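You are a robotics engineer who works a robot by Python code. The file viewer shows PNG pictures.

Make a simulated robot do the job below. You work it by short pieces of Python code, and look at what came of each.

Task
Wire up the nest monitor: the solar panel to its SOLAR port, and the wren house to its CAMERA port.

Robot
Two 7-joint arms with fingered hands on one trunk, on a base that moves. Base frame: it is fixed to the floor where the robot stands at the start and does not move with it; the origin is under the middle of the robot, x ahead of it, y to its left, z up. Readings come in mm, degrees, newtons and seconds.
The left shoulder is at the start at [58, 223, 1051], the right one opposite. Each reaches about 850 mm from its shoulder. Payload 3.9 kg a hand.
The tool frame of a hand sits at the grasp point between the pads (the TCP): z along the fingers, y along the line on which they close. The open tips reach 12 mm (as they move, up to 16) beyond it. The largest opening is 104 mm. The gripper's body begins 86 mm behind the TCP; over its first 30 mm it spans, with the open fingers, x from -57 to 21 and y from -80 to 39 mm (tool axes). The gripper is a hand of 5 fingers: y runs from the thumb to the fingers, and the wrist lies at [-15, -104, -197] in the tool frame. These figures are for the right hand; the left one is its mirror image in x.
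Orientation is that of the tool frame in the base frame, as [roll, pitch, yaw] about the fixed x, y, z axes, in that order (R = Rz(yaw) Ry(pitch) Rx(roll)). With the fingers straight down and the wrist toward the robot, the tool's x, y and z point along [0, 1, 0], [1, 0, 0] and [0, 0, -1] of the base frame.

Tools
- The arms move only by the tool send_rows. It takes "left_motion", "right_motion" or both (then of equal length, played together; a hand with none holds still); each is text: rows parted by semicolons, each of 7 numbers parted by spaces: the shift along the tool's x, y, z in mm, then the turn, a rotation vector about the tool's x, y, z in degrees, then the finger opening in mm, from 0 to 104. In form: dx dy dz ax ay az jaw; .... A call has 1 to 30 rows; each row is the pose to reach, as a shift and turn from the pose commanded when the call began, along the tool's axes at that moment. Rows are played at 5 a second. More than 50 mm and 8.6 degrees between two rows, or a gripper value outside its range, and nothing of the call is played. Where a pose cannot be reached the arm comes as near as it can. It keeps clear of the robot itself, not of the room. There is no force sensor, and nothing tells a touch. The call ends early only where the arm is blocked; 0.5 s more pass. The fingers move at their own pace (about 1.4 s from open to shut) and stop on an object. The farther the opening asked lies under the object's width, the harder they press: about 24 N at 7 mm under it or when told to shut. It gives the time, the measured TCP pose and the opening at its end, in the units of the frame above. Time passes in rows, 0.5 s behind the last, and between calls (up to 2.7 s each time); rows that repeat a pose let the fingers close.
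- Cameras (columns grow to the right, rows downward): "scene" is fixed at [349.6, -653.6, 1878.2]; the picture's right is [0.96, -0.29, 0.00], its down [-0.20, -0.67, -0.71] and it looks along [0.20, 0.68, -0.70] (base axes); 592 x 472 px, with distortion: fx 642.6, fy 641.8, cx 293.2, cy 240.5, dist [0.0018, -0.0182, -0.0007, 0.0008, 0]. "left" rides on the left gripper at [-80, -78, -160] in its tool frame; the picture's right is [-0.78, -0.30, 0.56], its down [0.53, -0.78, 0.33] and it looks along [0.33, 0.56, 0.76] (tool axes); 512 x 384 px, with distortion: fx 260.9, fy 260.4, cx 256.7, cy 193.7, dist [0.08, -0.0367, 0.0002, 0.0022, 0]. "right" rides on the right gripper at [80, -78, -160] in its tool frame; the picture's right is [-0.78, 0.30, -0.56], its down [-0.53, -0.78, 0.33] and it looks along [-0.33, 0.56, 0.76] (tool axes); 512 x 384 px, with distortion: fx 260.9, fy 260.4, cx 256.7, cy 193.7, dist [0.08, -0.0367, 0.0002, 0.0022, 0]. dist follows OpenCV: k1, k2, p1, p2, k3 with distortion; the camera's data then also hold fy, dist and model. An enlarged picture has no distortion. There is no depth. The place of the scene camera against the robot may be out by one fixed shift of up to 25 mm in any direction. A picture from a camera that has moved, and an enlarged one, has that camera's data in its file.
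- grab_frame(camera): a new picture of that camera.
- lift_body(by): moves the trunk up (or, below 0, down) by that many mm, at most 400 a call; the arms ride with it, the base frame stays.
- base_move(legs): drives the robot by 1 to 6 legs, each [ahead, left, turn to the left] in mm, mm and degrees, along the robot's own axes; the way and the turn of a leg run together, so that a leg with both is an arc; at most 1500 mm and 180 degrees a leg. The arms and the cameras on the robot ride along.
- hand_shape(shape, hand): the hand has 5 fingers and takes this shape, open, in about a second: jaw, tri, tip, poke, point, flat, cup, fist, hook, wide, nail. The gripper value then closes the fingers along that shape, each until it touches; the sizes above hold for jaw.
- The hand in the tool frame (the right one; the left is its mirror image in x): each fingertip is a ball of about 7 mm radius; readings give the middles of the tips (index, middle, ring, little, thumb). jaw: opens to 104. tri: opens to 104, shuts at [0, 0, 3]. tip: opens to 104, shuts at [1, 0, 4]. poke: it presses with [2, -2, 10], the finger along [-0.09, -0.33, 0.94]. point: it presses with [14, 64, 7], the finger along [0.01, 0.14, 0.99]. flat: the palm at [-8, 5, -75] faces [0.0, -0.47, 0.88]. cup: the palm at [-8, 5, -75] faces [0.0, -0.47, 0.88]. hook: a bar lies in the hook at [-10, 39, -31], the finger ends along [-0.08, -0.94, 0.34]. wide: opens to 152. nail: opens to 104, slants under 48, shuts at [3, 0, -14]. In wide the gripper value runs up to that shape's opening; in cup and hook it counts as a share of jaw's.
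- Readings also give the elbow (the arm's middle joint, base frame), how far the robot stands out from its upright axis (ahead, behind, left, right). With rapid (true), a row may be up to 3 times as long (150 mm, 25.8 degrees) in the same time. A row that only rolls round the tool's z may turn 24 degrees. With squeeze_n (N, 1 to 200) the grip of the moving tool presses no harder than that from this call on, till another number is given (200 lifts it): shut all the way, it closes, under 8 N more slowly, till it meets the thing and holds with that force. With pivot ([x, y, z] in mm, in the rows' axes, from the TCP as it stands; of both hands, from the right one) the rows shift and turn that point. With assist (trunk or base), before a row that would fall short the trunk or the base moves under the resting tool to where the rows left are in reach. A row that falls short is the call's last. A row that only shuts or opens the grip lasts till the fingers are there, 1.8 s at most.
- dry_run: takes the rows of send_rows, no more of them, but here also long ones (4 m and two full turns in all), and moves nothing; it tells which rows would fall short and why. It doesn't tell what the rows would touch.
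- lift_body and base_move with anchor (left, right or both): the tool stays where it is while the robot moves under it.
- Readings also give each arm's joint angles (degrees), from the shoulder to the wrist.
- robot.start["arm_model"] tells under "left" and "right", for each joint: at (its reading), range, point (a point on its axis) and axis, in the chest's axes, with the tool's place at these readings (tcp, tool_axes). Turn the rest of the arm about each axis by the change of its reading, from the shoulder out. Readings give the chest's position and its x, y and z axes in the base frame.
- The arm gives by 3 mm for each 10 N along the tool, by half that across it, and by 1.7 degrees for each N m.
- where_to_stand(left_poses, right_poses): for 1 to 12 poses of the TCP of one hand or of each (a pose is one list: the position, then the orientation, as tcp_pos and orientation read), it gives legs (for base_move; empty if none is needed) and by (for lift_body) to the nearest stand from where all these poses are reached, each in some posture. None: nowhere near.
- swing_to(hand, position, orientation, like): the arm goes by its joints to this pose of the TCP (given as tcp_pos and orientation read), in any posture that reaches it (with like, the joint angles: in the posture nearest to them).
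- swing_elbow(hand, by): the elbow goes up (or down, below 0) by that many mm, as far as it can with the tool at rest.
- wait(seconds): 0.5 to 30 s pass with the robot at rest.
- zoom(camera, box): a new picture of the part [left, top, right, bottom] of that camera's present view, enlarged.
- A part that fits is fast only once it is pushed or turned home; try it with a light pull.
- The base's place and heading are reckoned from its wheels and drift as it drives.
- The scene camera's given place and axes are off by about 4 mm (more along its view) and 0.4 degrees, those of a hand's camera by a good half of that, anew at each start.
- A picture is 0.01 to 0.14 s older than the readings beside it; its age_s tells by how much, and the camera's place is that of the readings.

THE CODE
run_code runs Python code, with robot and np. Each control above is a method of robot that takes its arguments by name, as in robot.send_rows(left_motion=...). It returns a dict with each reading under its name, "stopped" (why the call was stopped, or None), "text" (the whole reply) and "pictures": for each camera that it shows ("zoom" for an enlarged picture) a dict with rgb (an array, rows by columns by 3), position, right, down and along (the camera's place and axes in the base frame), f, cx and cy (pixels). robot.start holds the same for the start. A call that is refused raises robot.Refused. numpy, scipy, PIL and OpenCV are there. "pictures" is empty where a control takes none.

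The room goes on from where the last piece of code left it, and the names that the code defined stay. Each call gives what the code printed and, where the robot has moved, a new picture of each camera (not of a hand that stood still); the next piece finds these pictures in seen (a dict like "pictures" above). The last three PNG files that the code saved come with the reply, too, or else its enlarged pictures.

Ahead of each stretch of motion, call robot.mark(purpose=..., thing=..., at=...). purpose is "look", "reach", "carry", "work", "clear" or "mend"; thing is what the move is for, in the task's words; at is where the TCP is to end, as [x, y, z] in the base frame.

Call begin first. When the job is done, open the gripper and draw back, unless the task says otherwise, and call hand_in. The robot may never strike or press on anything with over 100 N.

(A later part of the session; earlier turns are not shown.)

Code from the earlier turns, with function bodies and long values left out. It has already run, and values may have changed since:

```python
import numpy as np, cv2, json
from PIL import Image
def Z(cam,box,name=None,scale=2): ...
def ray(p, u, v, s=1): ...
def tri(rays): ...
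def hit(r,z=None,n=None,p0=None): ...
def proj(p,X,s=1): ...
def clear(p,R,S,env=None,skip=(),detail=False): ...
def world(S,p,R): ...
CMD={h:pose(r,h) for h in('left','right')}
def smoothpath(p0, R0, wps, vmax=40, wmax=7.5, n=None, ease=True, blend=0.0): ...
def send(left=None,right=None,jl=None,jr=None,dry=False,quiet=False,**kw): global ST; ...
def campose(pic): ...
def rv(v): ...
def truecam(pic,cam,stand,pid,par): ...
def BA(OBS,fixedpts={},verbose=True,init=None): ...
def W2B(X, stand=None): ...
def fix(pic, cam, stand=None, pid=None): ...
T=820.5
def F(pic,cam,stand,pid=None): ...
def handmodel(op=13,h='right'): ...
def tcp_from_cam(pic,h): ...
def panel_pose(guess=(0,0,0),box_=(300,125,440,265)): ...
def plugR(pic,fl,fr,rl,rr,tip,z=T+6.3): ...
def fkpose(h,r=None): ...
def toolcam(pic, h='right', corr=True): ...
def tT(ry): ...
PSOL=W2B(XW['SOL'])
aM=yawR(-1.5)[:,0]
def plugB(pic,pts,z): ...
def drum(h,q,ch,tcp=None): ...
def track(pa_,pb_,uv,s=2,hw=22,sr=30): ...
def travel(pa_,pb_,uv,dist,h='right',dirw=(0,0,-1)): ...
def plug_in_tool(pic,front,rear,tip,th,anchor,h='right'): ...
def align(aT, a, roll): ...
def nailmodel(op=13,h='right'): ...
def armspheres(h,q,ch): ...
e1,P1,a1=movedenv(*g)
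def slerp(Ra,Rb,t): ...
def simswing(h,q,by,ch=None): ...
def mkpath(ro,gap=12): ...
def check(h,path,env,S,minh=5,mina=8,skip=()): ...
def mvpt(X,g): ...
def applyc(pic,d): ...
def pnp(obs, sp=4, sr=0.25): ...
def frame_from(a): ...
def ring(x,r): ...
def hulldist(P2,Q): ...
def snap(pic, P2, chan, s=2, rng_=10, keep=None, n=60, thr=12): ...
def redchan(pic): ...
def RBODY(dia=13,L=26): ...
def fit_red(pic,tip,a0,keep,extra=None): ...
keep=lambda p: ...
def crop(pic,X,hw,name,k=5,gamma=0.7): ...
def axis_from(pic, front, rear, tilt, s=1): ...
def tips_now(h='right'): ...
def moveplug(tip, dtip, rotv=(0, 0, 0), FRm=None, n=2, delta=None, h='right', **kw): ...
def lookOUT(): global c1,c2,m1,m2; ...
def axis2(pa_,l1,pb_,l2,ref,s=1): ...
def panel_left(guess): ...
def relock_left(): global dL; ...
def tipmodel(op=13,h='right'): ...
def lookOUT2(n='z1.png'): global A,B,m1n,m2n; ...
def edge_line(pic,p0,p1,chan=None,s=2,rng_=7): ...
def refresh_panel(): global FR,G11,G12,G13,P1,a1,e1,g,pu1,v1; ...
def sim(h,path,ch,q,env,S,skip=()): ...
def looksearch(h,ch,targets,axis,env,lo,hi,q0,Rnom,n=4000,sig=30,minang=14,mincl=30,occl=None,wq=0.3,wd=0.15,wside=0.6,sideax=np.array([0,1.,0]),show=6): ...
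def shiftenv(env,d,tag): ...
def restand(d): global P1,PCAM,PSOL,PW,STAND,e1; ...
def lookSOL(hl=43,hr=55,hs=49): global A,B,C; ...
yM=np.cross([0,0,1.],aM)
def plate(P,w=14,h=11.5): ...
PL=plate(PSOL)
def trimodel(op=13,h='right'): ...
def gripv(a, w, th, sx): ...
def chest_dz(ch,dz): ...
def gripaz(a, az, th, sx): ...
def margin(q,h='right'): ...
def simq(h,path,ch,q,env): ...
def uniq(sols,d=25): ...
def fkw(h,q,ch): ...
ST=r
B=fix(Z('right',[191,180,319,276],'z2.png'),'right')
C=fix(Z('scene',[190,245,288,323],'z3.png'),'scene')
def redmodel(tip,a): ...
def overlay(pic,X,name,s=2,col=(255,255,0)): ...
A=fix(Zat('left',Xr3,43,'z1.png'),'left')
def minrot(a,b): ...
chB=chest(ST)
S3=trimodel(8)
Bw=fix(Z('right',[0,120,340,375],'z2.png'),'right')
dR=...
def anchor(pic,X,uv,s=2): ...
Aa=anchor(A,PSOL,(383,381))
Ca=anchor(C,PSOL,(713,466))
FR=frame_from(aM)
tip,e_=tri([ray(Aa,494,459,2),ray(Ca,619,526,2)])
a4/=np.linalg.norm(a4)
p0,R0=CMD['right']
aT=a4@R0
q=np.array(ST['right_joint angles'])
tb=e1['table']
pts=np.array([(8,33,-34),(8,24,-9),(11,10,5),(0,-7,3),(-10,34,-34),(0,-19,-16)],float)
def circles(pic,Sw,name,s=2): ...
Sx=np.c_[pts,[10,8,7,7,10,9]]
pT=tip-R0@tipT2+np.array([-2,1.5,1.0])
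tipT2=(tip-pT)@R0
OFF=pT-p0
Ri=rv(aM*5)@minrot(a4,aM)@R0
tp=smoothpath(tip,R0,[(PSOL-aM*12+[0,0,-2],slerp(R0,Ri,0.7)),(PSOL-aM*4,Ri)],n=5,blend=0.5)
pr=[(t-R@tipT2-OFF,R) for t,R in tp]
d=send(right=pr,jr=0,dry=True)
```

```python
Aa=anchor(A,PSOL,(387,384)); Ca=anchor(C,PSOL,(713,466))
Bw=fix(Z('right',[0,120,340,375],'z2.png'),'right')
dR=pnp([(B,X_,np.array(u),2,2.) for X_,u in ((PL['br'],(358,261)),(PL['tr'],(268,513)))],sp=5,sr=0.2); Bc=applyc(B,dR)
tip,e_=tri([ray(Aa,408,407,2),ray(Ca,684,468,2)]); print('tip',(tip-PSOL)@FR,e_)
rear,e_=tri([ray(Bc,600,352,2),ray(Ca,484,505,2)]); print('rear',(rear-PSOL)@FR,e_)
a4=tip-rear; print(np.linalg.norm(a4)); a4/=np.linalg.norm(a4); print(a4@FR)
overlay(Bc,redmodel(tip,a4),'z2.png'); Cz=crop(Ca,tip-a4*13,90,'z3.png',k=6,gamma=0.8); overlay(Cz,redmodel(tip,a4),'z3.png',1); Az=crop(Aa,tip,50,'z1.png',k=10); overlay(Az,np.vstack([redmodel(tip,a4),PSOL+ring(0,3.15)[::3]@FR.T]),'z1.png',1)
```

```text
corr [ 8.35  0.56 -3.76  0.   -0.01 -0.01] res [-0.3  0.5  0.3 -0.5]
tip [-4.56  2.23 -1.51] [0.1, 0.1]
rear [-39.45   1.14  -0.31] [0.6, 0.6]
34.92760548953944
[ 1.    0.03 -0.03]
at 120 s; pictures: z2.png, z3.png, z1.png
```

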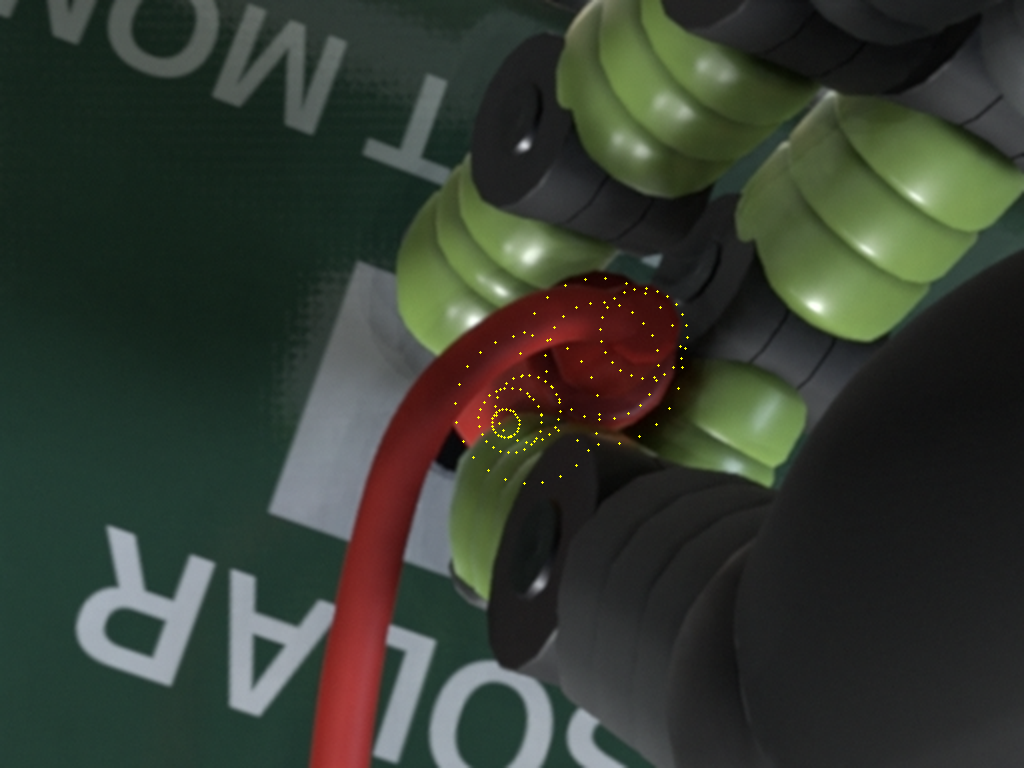

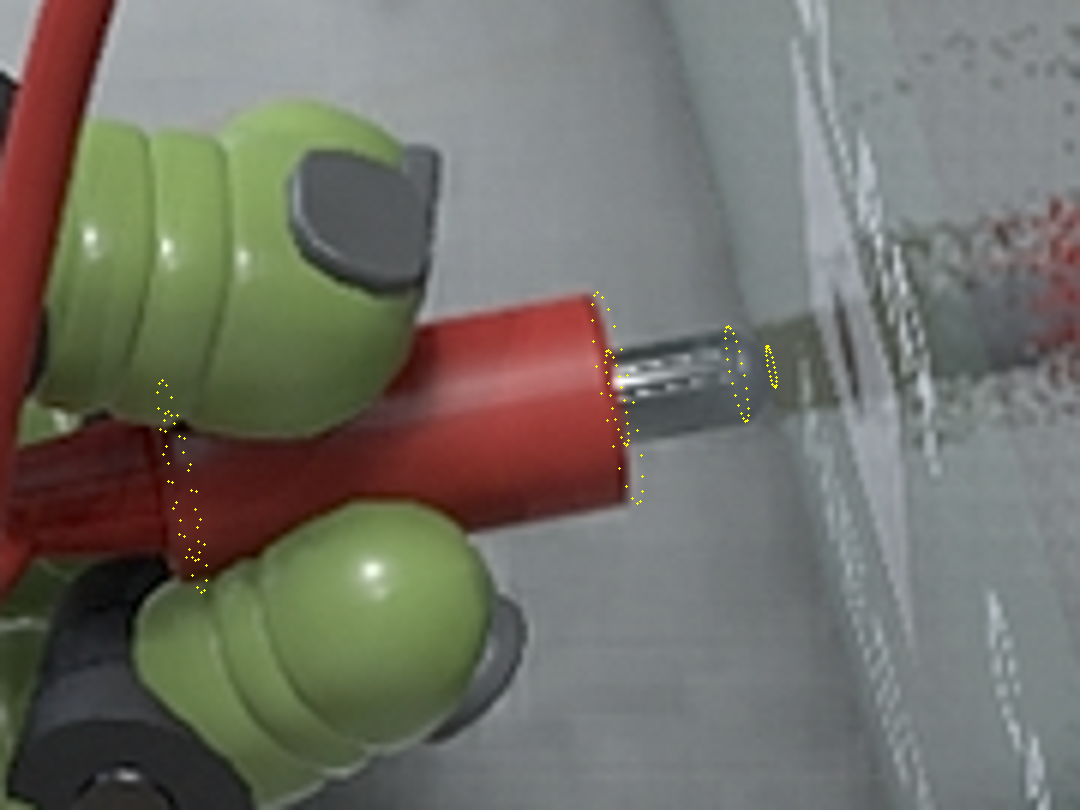

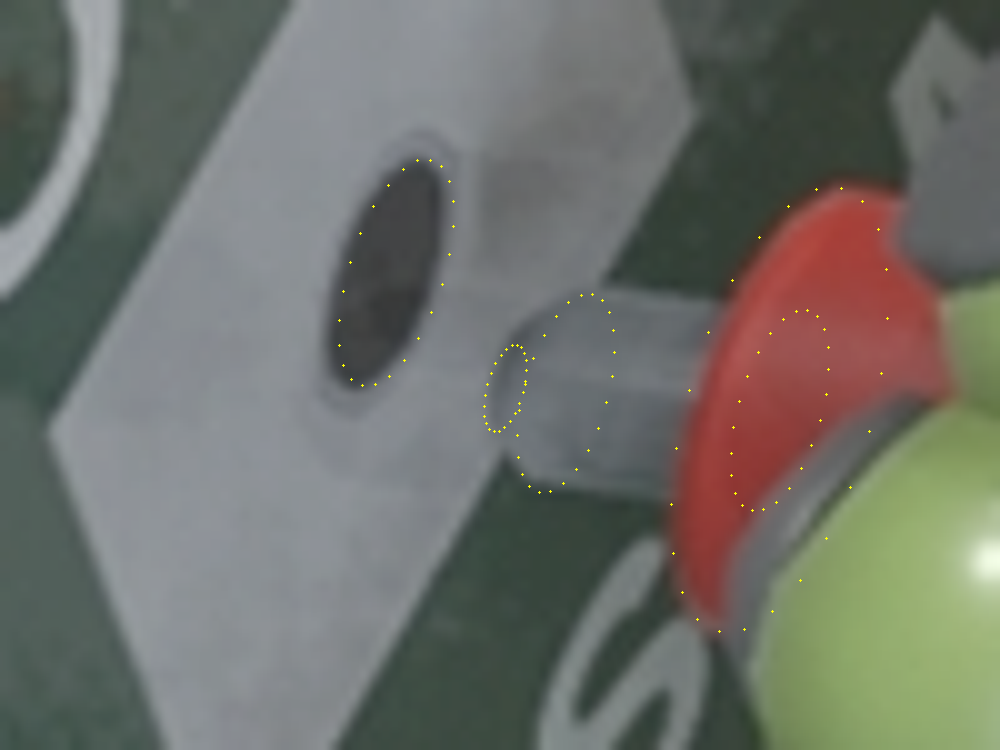

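```python
robot.mark(purpose='work',thing='red plug into the SOLAR port',at=[469,203,870])
Aa=anchor(A,PSOL,(385,384)); tip,e_=tri([ray(Aa,408,407,2),ray(Ca,683,468,2)]); rear,_=tri([ray(Bc,600,349,2),ray(Ca,484,502.5,2)]); a4=tip-rear; a4/=np.linalg.norm(a4); print((tip-PSOL)@FR,a4@FR)
p0,R0=CMD['right']; tipT=(tip-p0-OFF)@R0
Ri=slerp(R0,minrot(a4,aM)@R0,0.85)
tp=[(PSOL-aM*3.5,Ri),(PSOL-aM*2,Ri),(PSOL,Ri),(PSOL+aM*2,Ri),(PSOL+aM*3.5,Ri)]
pr=[(t-R@tipT-OFF,R) for t,R in tp]
check('right',[(p+OFF,R) for p,R in pr],e1,S3,minh=1); send(right=pr,jr=0)
print(ST['right_fingertips'])
lookSOL(43,55,49)
Aa=anchor(A,PSOL,(385,384)); Ca=anchor(C,PSOL,(713,466))
Cz=crop(Ca,PSOL-aM*15,90,'z3.png',k=6,gamma=0.8); overlay(Cz,redmodel(PSOL+aM*3.5,aM),'z3.png',1); Az=crop(Aa,PSOL-aM*6,50,'z1.png',k=10); overlay(Az,np.vstack([redmodel(PSOL+aM*3.5,aM),np.array(list(PL.values()))]),'z1.png',1)
```

```text
[-4.8   2.21 -1.49] [ 1.    0.03 -0.03]
check right True n 5 ik True hand (3.4, 'table', [-10.0, 34.0, -34.0], 3) arm (111.4, 'monitor', 0) margin 6 torso 106.2 q_end [  83.    2. -125.  105. -158.  101.  142.] elbow [ 339.   24. 1107.]
right t 121.5 pos [462.6 203.2 869.6] err [-0.15 -0.02  0.26] ang err [ 0.04  0.19 -0.34] open 0.0 q [83.0, 1.4, -124.9, 104.5, -158.0, 101.6, 141.9] elbow [339.7, 24.1, 1100.7]
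["right joints allow a turn about the tool's z of: [20.0, -60.0]"]
[[9.9, 9.8, 5.2], [-10.1, -2.3, 1.4], [-25.2, -3.8, -65.7], [-38.1, -5.7, -69.5], [0.5, -5.5, 1.6]]
at 122 s; pictures: scene, right, z2.png, z3.png, z1.png
```

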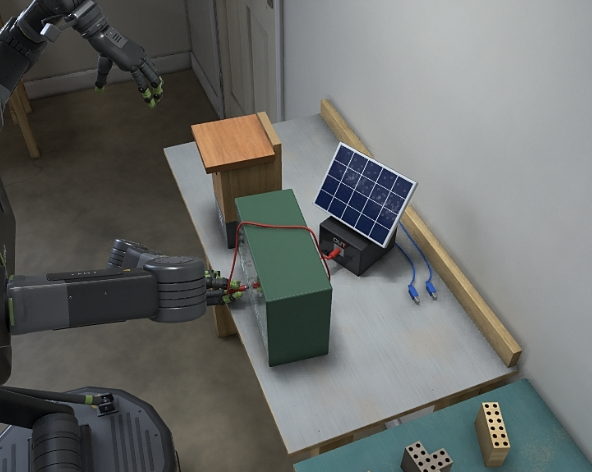

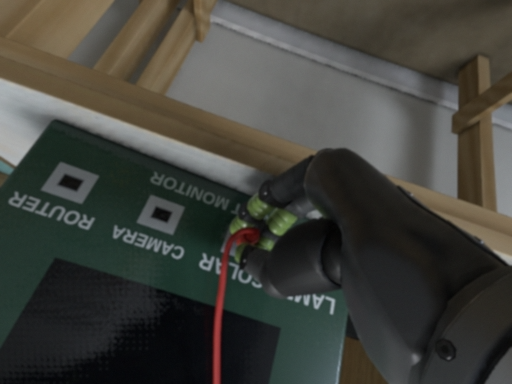

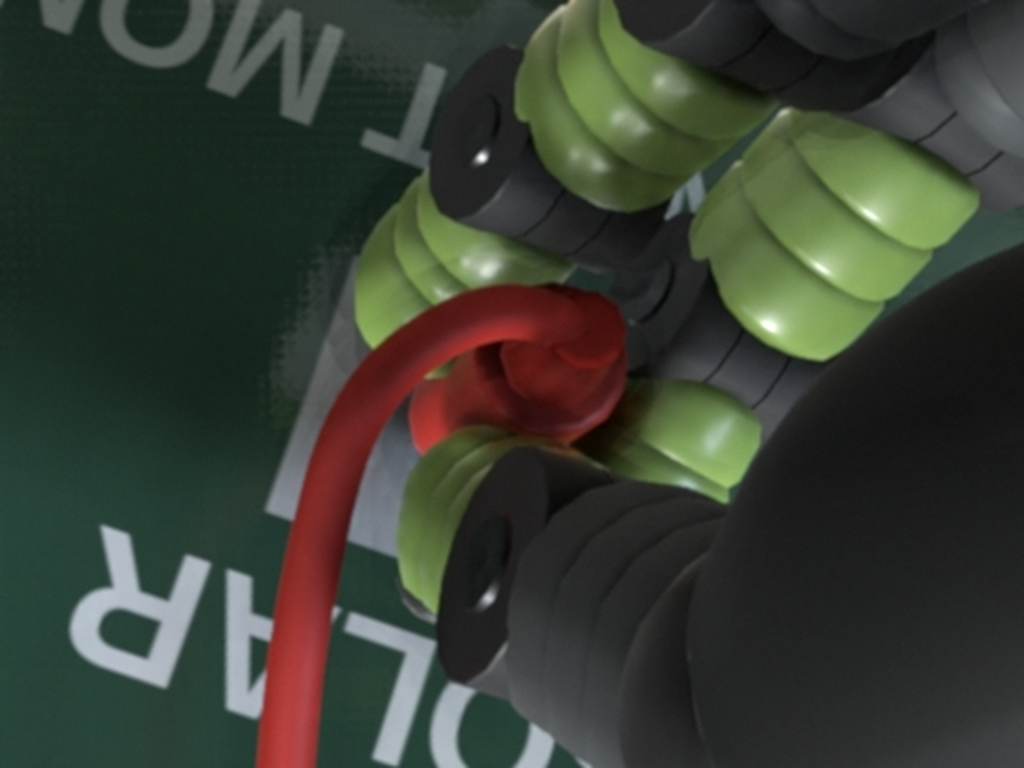

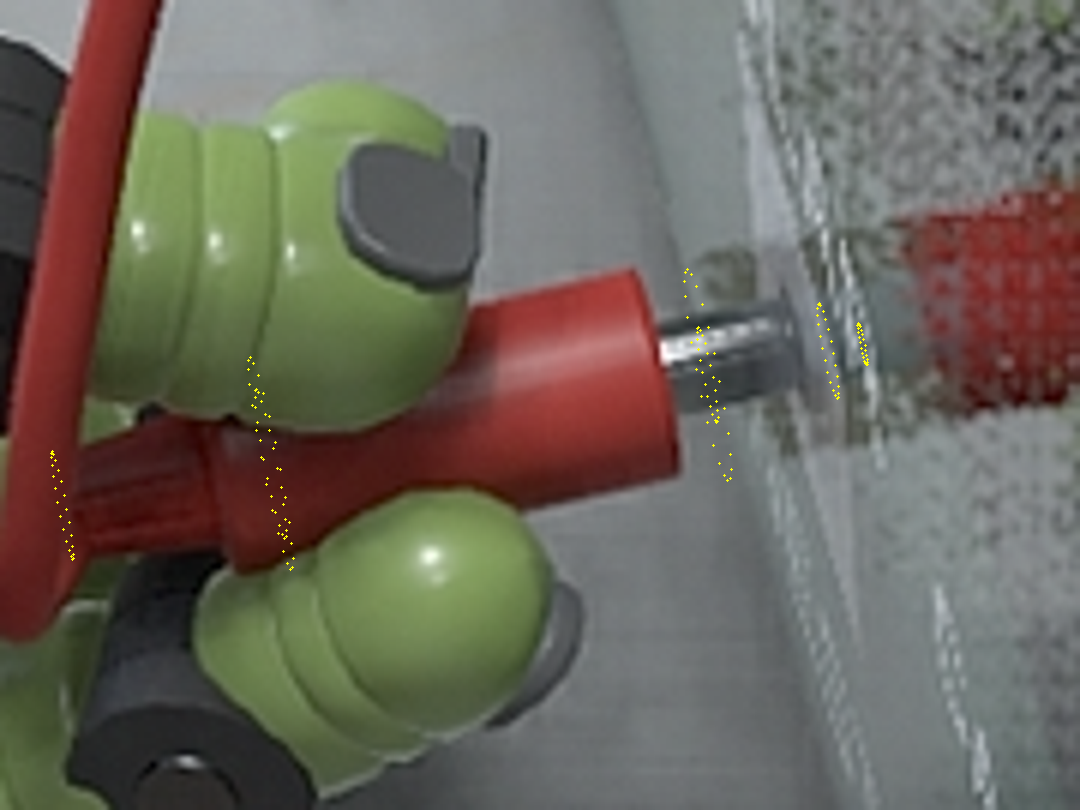

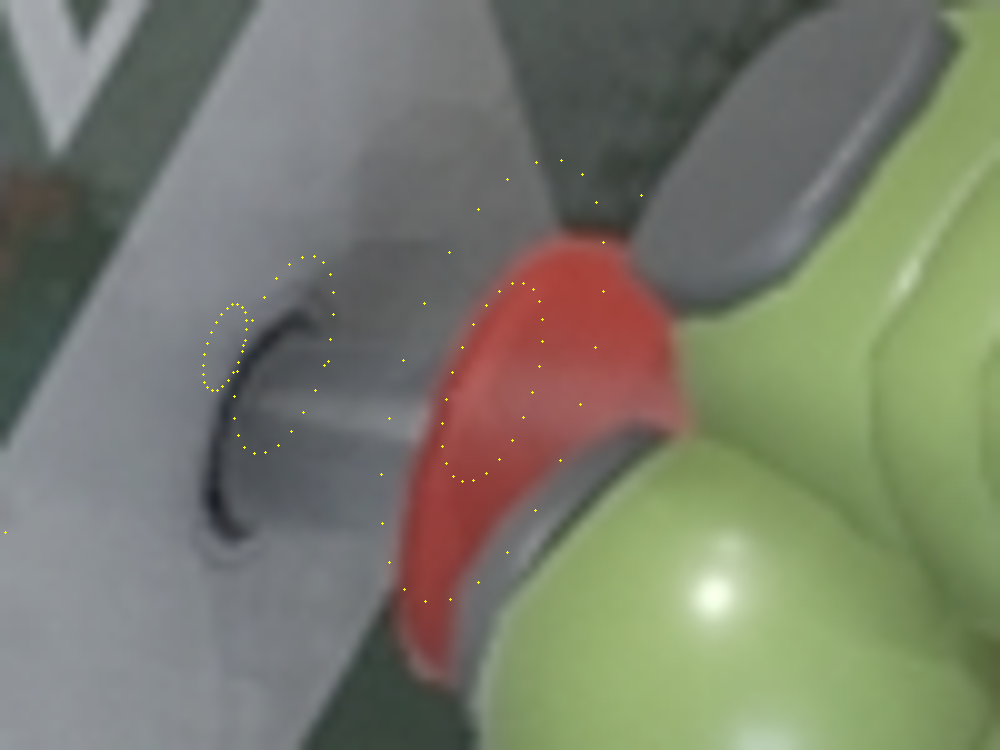

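```python
def lookS():
    global A,B,C,Az,Cz
    A=fix(Z('left',[328,22,414,86]),'left'); B=fix(Z('right',[190,195,300,277],'z2.png'),'right'); C=fix(Z('scene',[190,250,288,328]),'scene')
    Az=crop(A,(215,165),60,'z1.png',k=8); Cz=crop(C,(310,235),90,'z3.png',k=6,gamma=0.8)
p0,R0=CMD['right']
send(right=[(p0+aM*k,R0) for k in (1.5,3,4.5,6)],jr=0)
print(ST['right_fingertips']); lookS()
```

```text
right t 122.7 pos [466.3 203.8 870.1] err [-2.45  0.74  0.76] ang err [ 0.13  0.16 -0.04] open 0.0 q [83.2, 1.7, -124.8, 103.9, -158.1, 100.6, 141.4] elbow [342.3, 22.6, 1103.8]
["right joints allow a turn about the tool's z of: [20.0, -70.0]"]
[[10.1, 3.7, 4.4], [-10.8, -2.1, 1.3], [-25.2, -3.8, -65.7], [-38.1, -5.7, -69.5], [0.8, -3.6, 2.0]]
at 123 s; pictures: scene, right, z2.png, z1.png, z3.png
```

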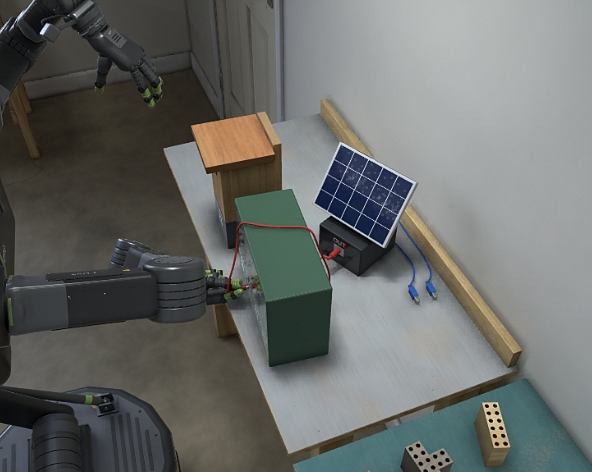

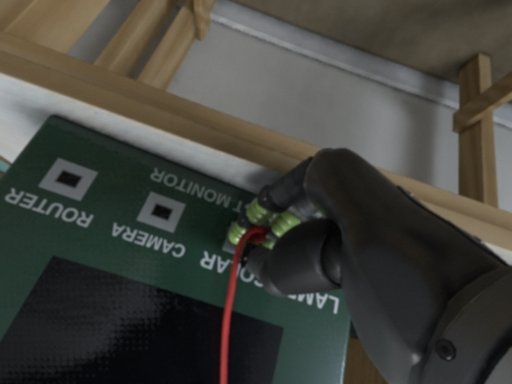

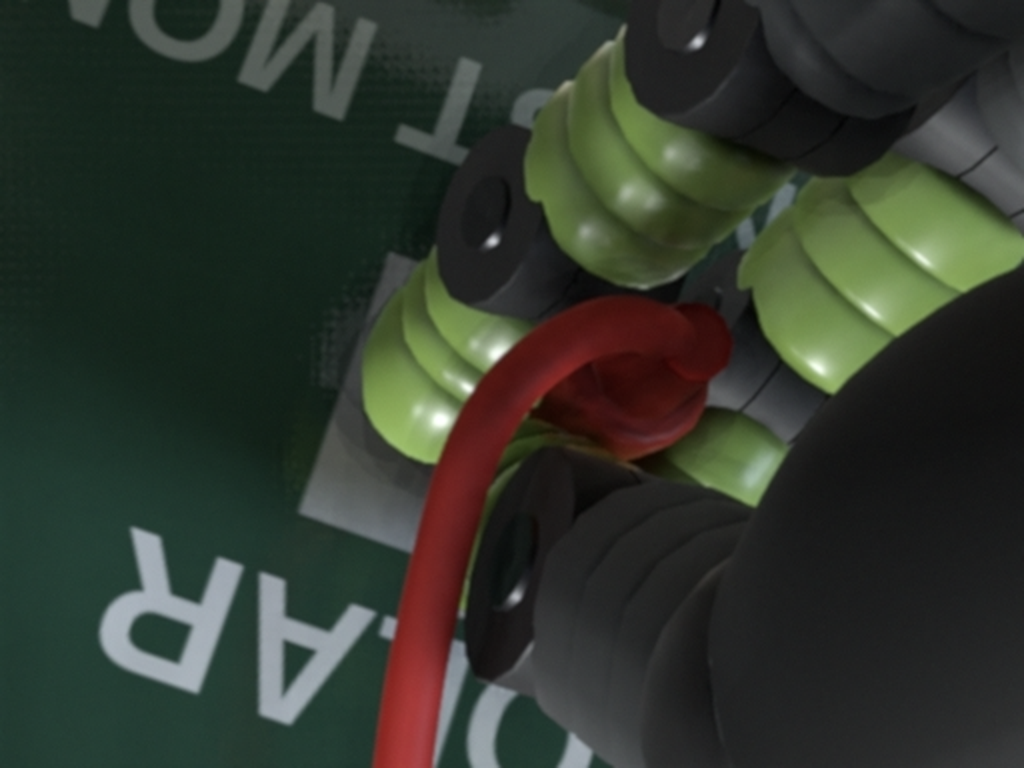

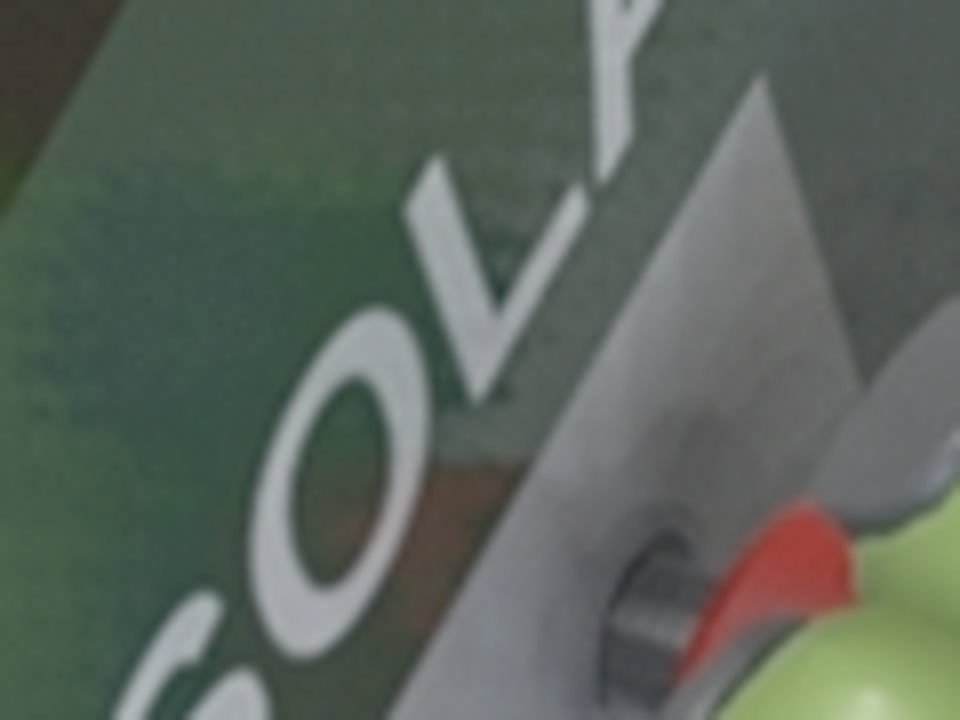

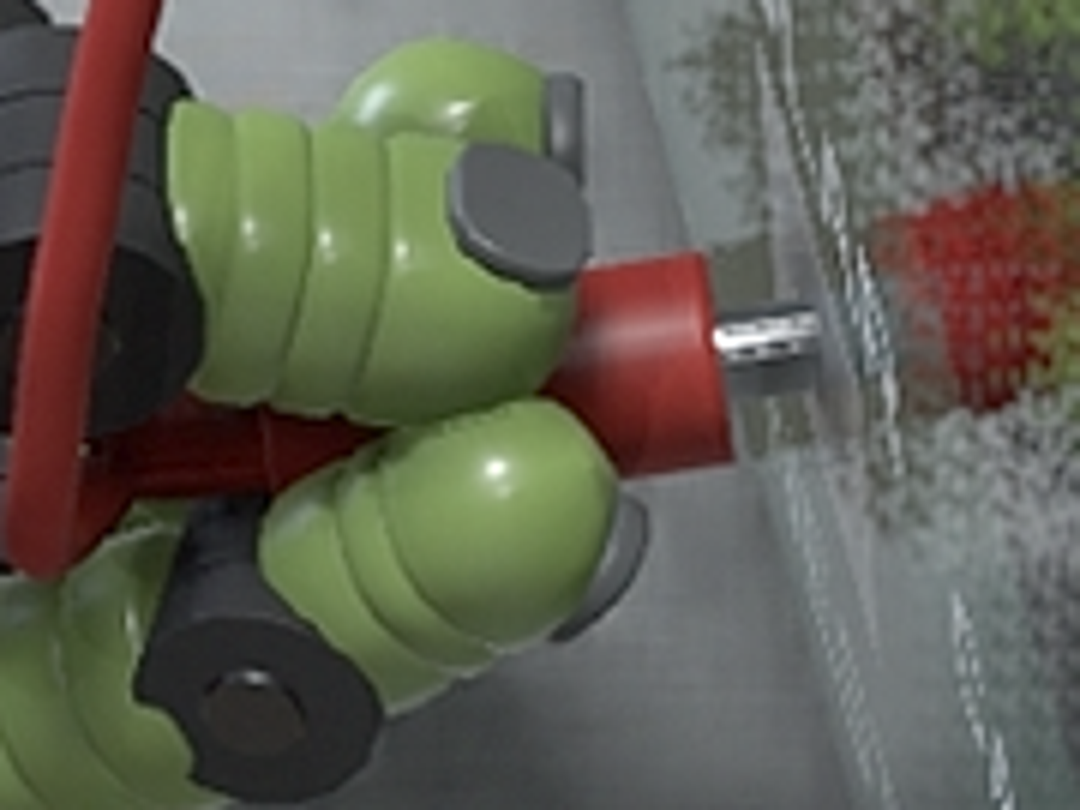

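```python
p0,R0=CMD['right']
send(right=[(p0,R0),(p0-aM*1,R0),(p0-aM*2,R0),(p0-aM*3,R0),(p0-aM*3,R0)],jr=[20]*5)
print(ST['right_fingertips'])
def lookS():
    global A,B,C,Az,Cz
    A=fix(Z('left',[328,22,414,86]),'left'); B=fix(Z('right',[190,195,300,277],'z2.png'),'right'); C=fix(Z('scene',[190,250,288,328]),'scene')
    Az=crop(A,(310,195),100,'z1.png',k=5); Cz=crop(C,(290,240),110,'z3.png',k=5,gamma=0.8)
lookS()
```

```text
right t 125.3 pos [471.3 204.4 876.2] err [5.55 1.26 6.86] ang err [ 1.63 -0.41 -0.56] open 20.4 q [83.6, 2.2, -123.9, 104.2, -158.5, 100.5, 142.0] elbow [340.4, 17.8, 1107.4]
["right joints allow a turn about the tool's z of: [20.0, -70.0]"]
[[9.0, 17.1, 3.8], [-7.9, 18.4, 4.5], [-24.9, -6.5, -54.7], [-36.6, -9.3, -60.8], [0.1, -18.2, 2.9]]
at 125 s; pictures: scene, right, z2.png, z1.png, z3.png
```

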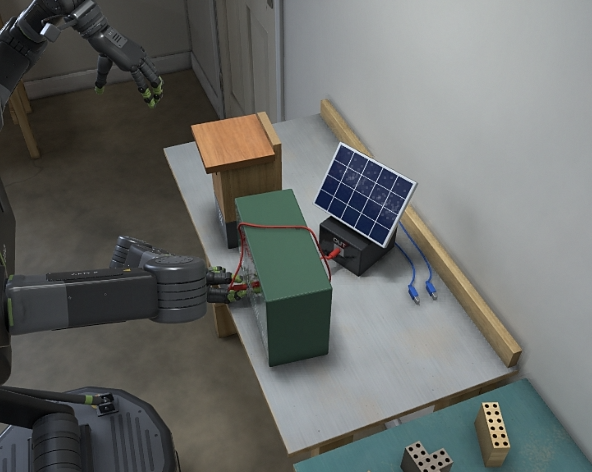

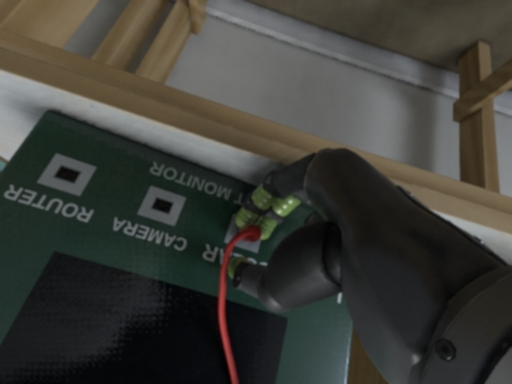

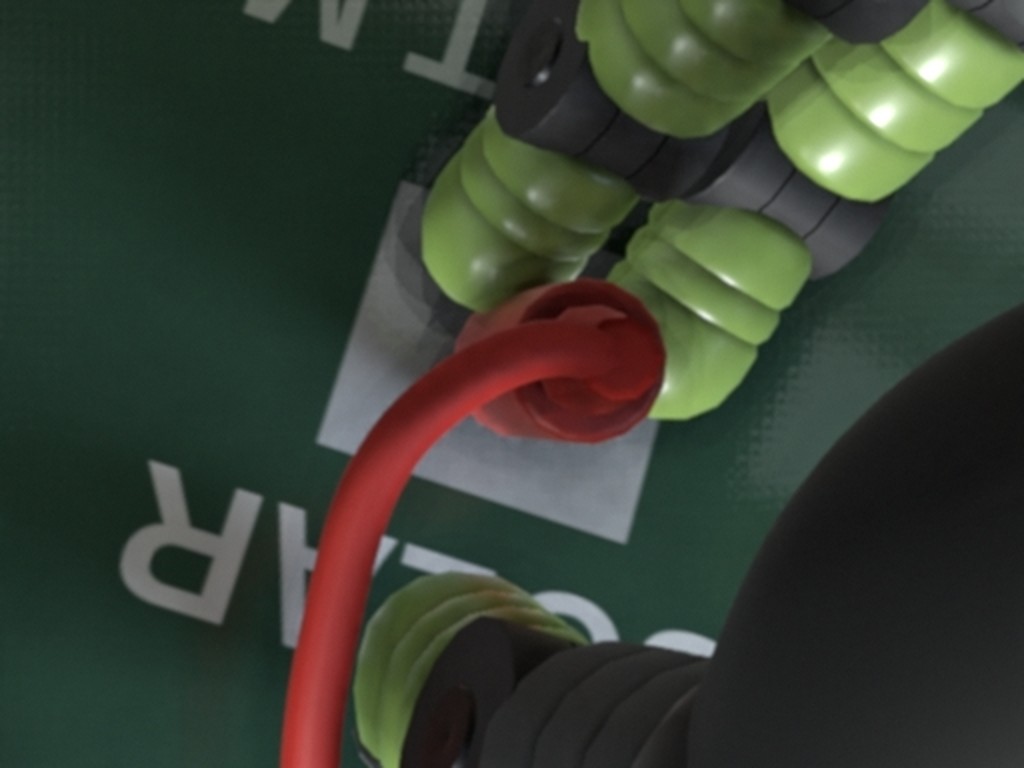

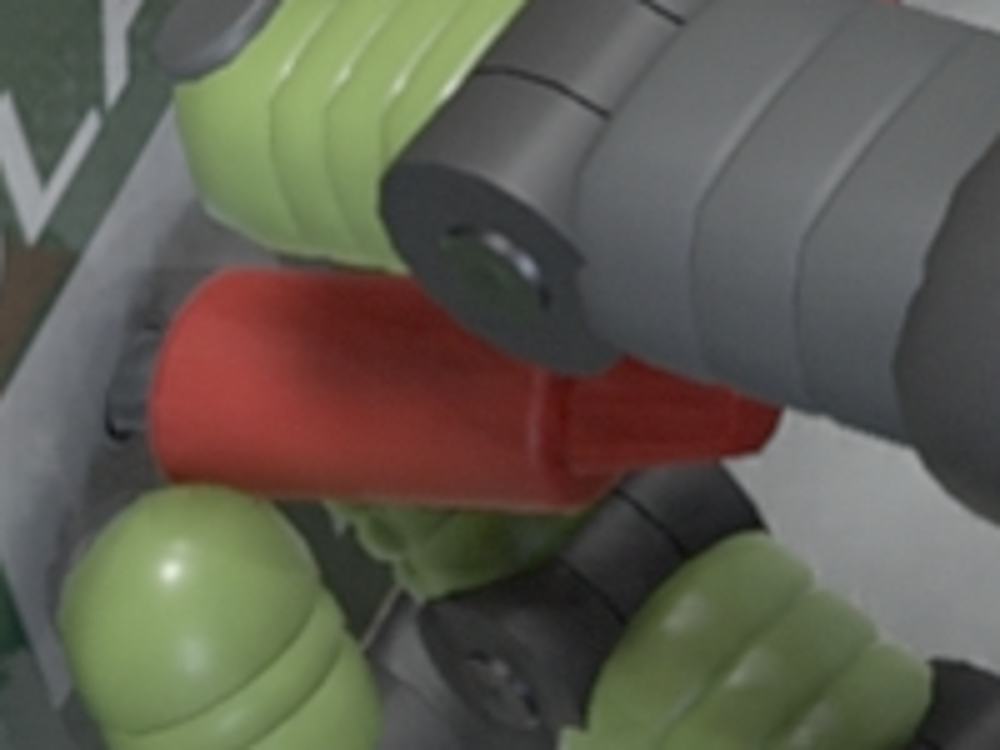

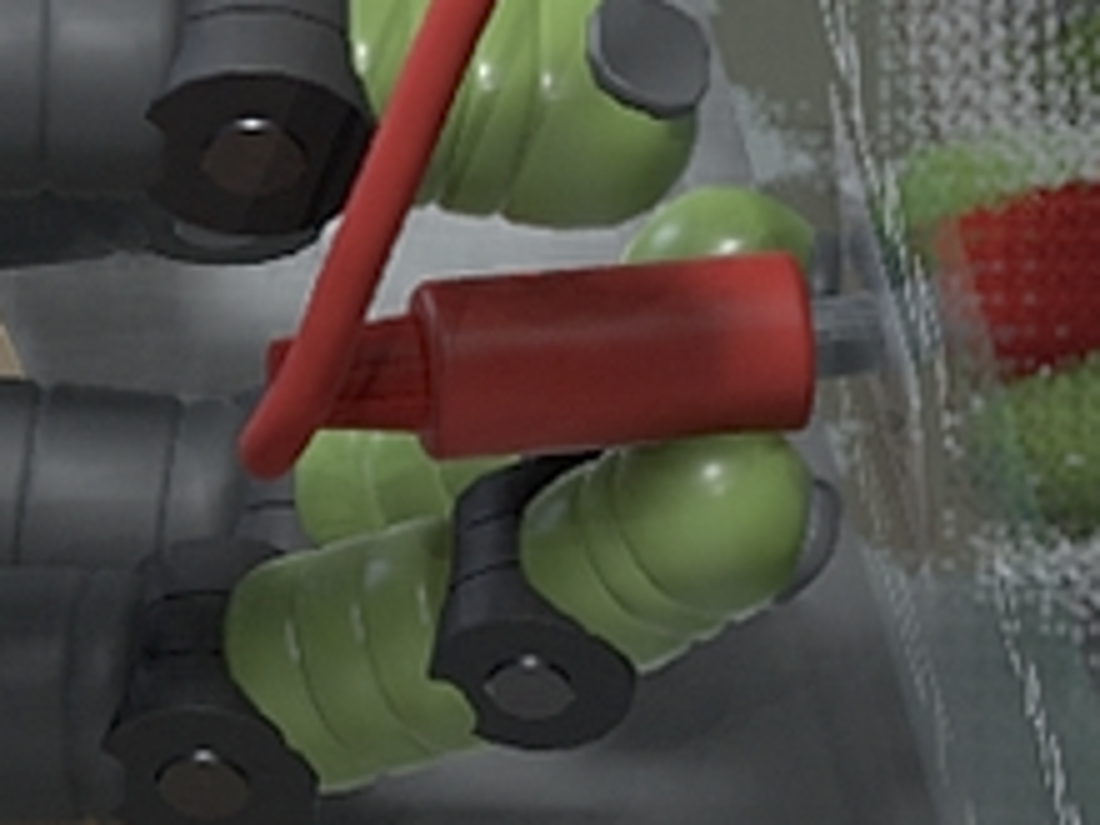

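```python
p0,R0=CMD['right']; GS=np.array([0.3,3.0,3.5]); c0=p0+OFF+R0@GS; print((c0-PSOL)@FR)
Rt=minrot(R0[:,2],aM)@R0; Rp=rv(yM*11)@R0; print(Rt.round(2),Rp[:,2])
Rt=rv(yM*3)@Rt
tp=[(c0+[1,0,1.5],slerp(R0,Rp,0.5)),(c0+[0,0,1.5],Rp)]+smoothpath(c0+[0,0,1.5],Rp,[(PSOL-aM*38+[0,0,1.5],Rt)],n=5)
pr=[(t-R@GS-OFF,R) for t,R in tp]
print([clear(p+OFF,R,trimodel(20),e1)[:2] for p,R in pr])
check('right',[(p+OFF,R) for p,R in pr],e1,trimodel(20),minh=1); send(right=pr,jr=20)
print(ST['right_fingertips'])
def lookS():
    global A,B,C,Az,Cz
    A=fix(Z('left',[328,22,414,86]),'left'); B=fix(Z('right',[180,195,290,277],'z2.png'),'right'); C=fix(Z('scene',[190,250,288,328]),'scene')
    Az=crop(A,(335,205),125,'z1.png',k=4); Cz=crop(C,(275,245),110,'z3.png',k=5,gamma=0.8)
lookS()
```

```text
[-18.44  -0.95   2.64]
[[-0.03  0.    1.  ]
 [-0.99  0.1  -0.03]
 [-0.1  -1.   -0.  ]] [ 0.95 -0.3  -0.03]
[(6.3, 'table'), (9.0, 'monitor'), (10.2, 'table'), (12.8, 'table'), (14.8, 'table'), (16.5, 'table'), (17.3, 'table')]
check right True n 7 ik True hand (6.3, 'table', [-10.0, 36.0, -34.0], 0) arm (115.4, 'monitor', 0) margin 6 torso 103.6 q_end [  89.   12. -125.  119. -158.   86.  132.] elbow [ 340.  -35. 1141.]
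right t 127.2 pos [447.9 204.4 868.6] err [ 1.25  0.85 -0.37] ang err [-0.08 -0.11 -0.12] open 20.4 q [89.1, 11.7, -124.8, 118.0, -157.9, 85.9, 132.0] elbow [345.2, -31.0, 1134.5]
["right joints allow a turn about the tool's z of: [10.0, -80.0]"]
[[9.0, 17.2, 4.0], [-8.0, 16.5, 4.0], [-24.9, -6.5, -54.7], [-36.6, -9.3, -60.8], [0.1, -18.2, 2.9]]
at 127 s; pictures: scene, right, z2.png, z1.png, z3.png
```

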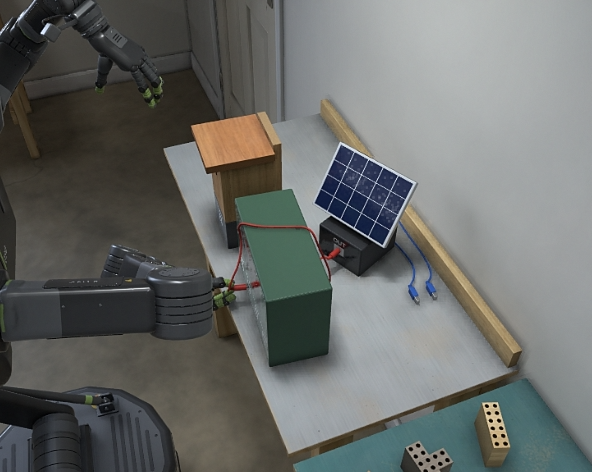

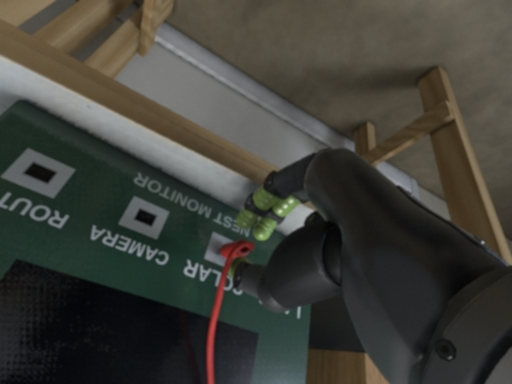

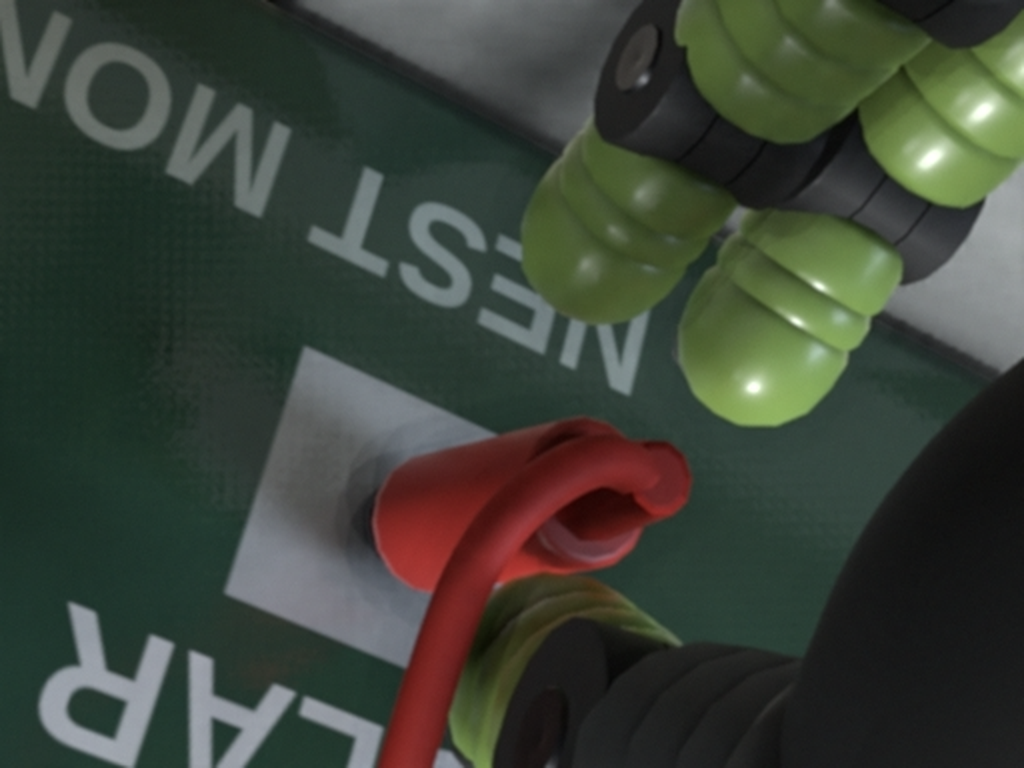

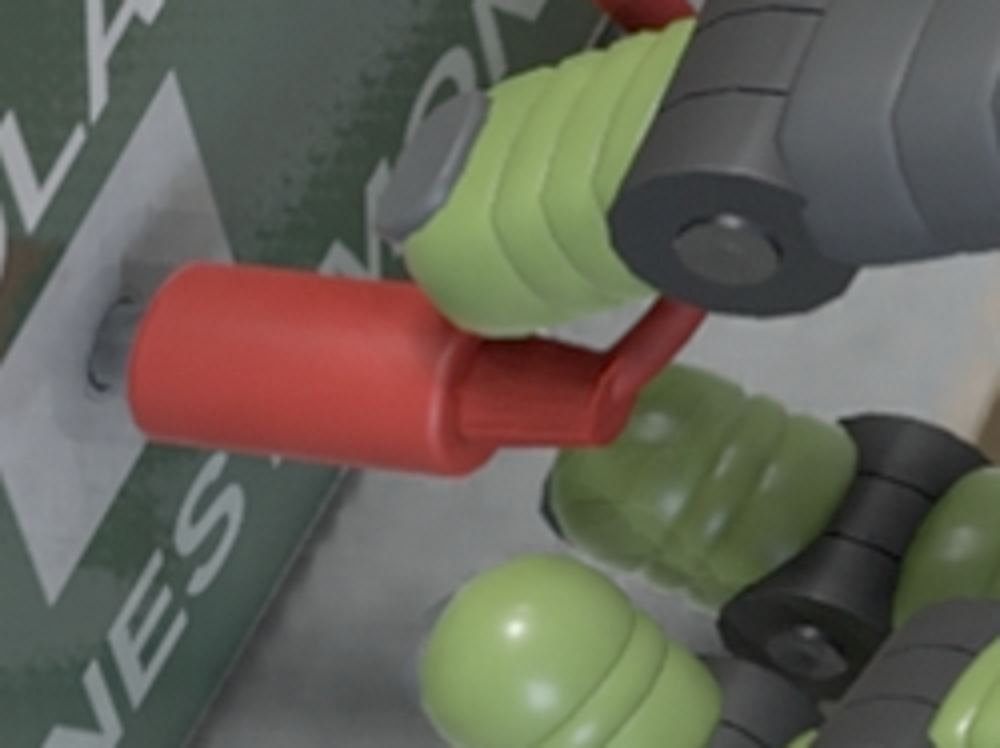

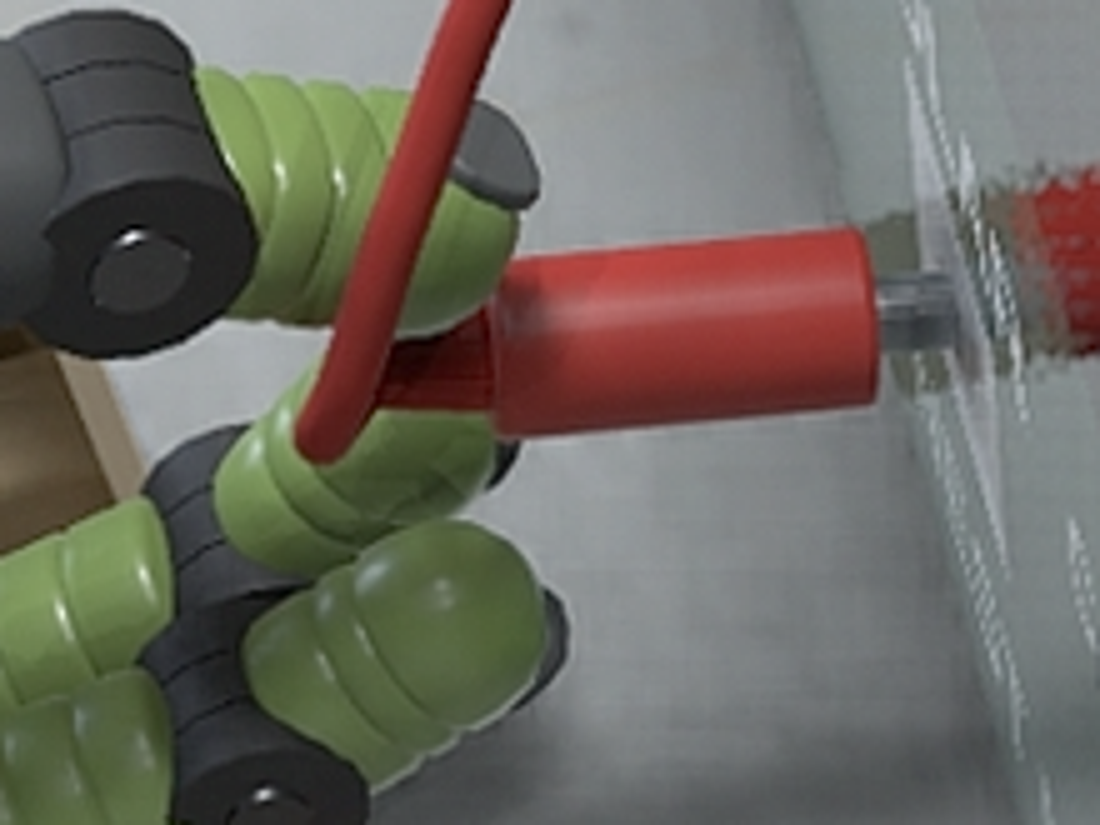

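```python
Aa=anchor(Az,PSOL,(113,345),1); Ca=anchor(Cz,PSOL,(963,311),1)
dR=pnp([(B,X_,np.array(u),2,2.) for X_,u in ((PL['br'],(304,346)),(PL['tr'],(224,594)))],sp=5,sr=0.2); Bc=applyc(B,dR)
def T3(name,a=None,b=None,c=None):
    rs=([ray(Aa,*a)] if a else [])+([ray(Bc,*b,2)] if b else [])+([ray(Ca,*c)] if c else []); X,e=tri(rs); print(name,((X-PSOL)@FR).round(1),e); return X
rear=T3('rear',(482,380),(580,494),(497,348))
tt=T3('thumb',(505,232),(552,692),(420,228))
ti=T3('index',(640,470),(603,245),(455,612))
tm=T3('middle',(530,665),(765,343),(405,440))
R0=CMD['right'][1]; ft=np.array(ST['right_fingertips'])
print('pred',((CMD['right'][0]+OFF+ft[[4,0,1]]@R0.T-PSOL)@FR).round(1))
Sw=np.c_[np.array([tt,ti,tm]),[8,6.7,7]]
circles(Aa,Sw,'z1.png',1); circles(Bc,Sw,'z2.png'); circles(Ca,Sw,'z3.png',1)
```

```text
corr [ 5.63  3.45 -4.28 -0.01  0.01 -0.  ] res [-0.1  0.5  0.1 -0.5]
rear [-31.3   1.    4.2] [0.5, 0.8, 0.6]
thumb [-35.7  -0.   20.3] [0.8, 0.9, 0.9]
index [-36.8  -5.3 -13.8] [0.6, 0.8, 0.6]
middle [-37.1  10.8 -13. ] [0.9, 1.3, 1.0]
pred [[-37.5  -1.9  22.6]
 [-38.3  -7.3 -13.5]
 [-38.2   9.6 -11.1]]
at 127 s; pictures: z1.png, z2.png, z3.png
```

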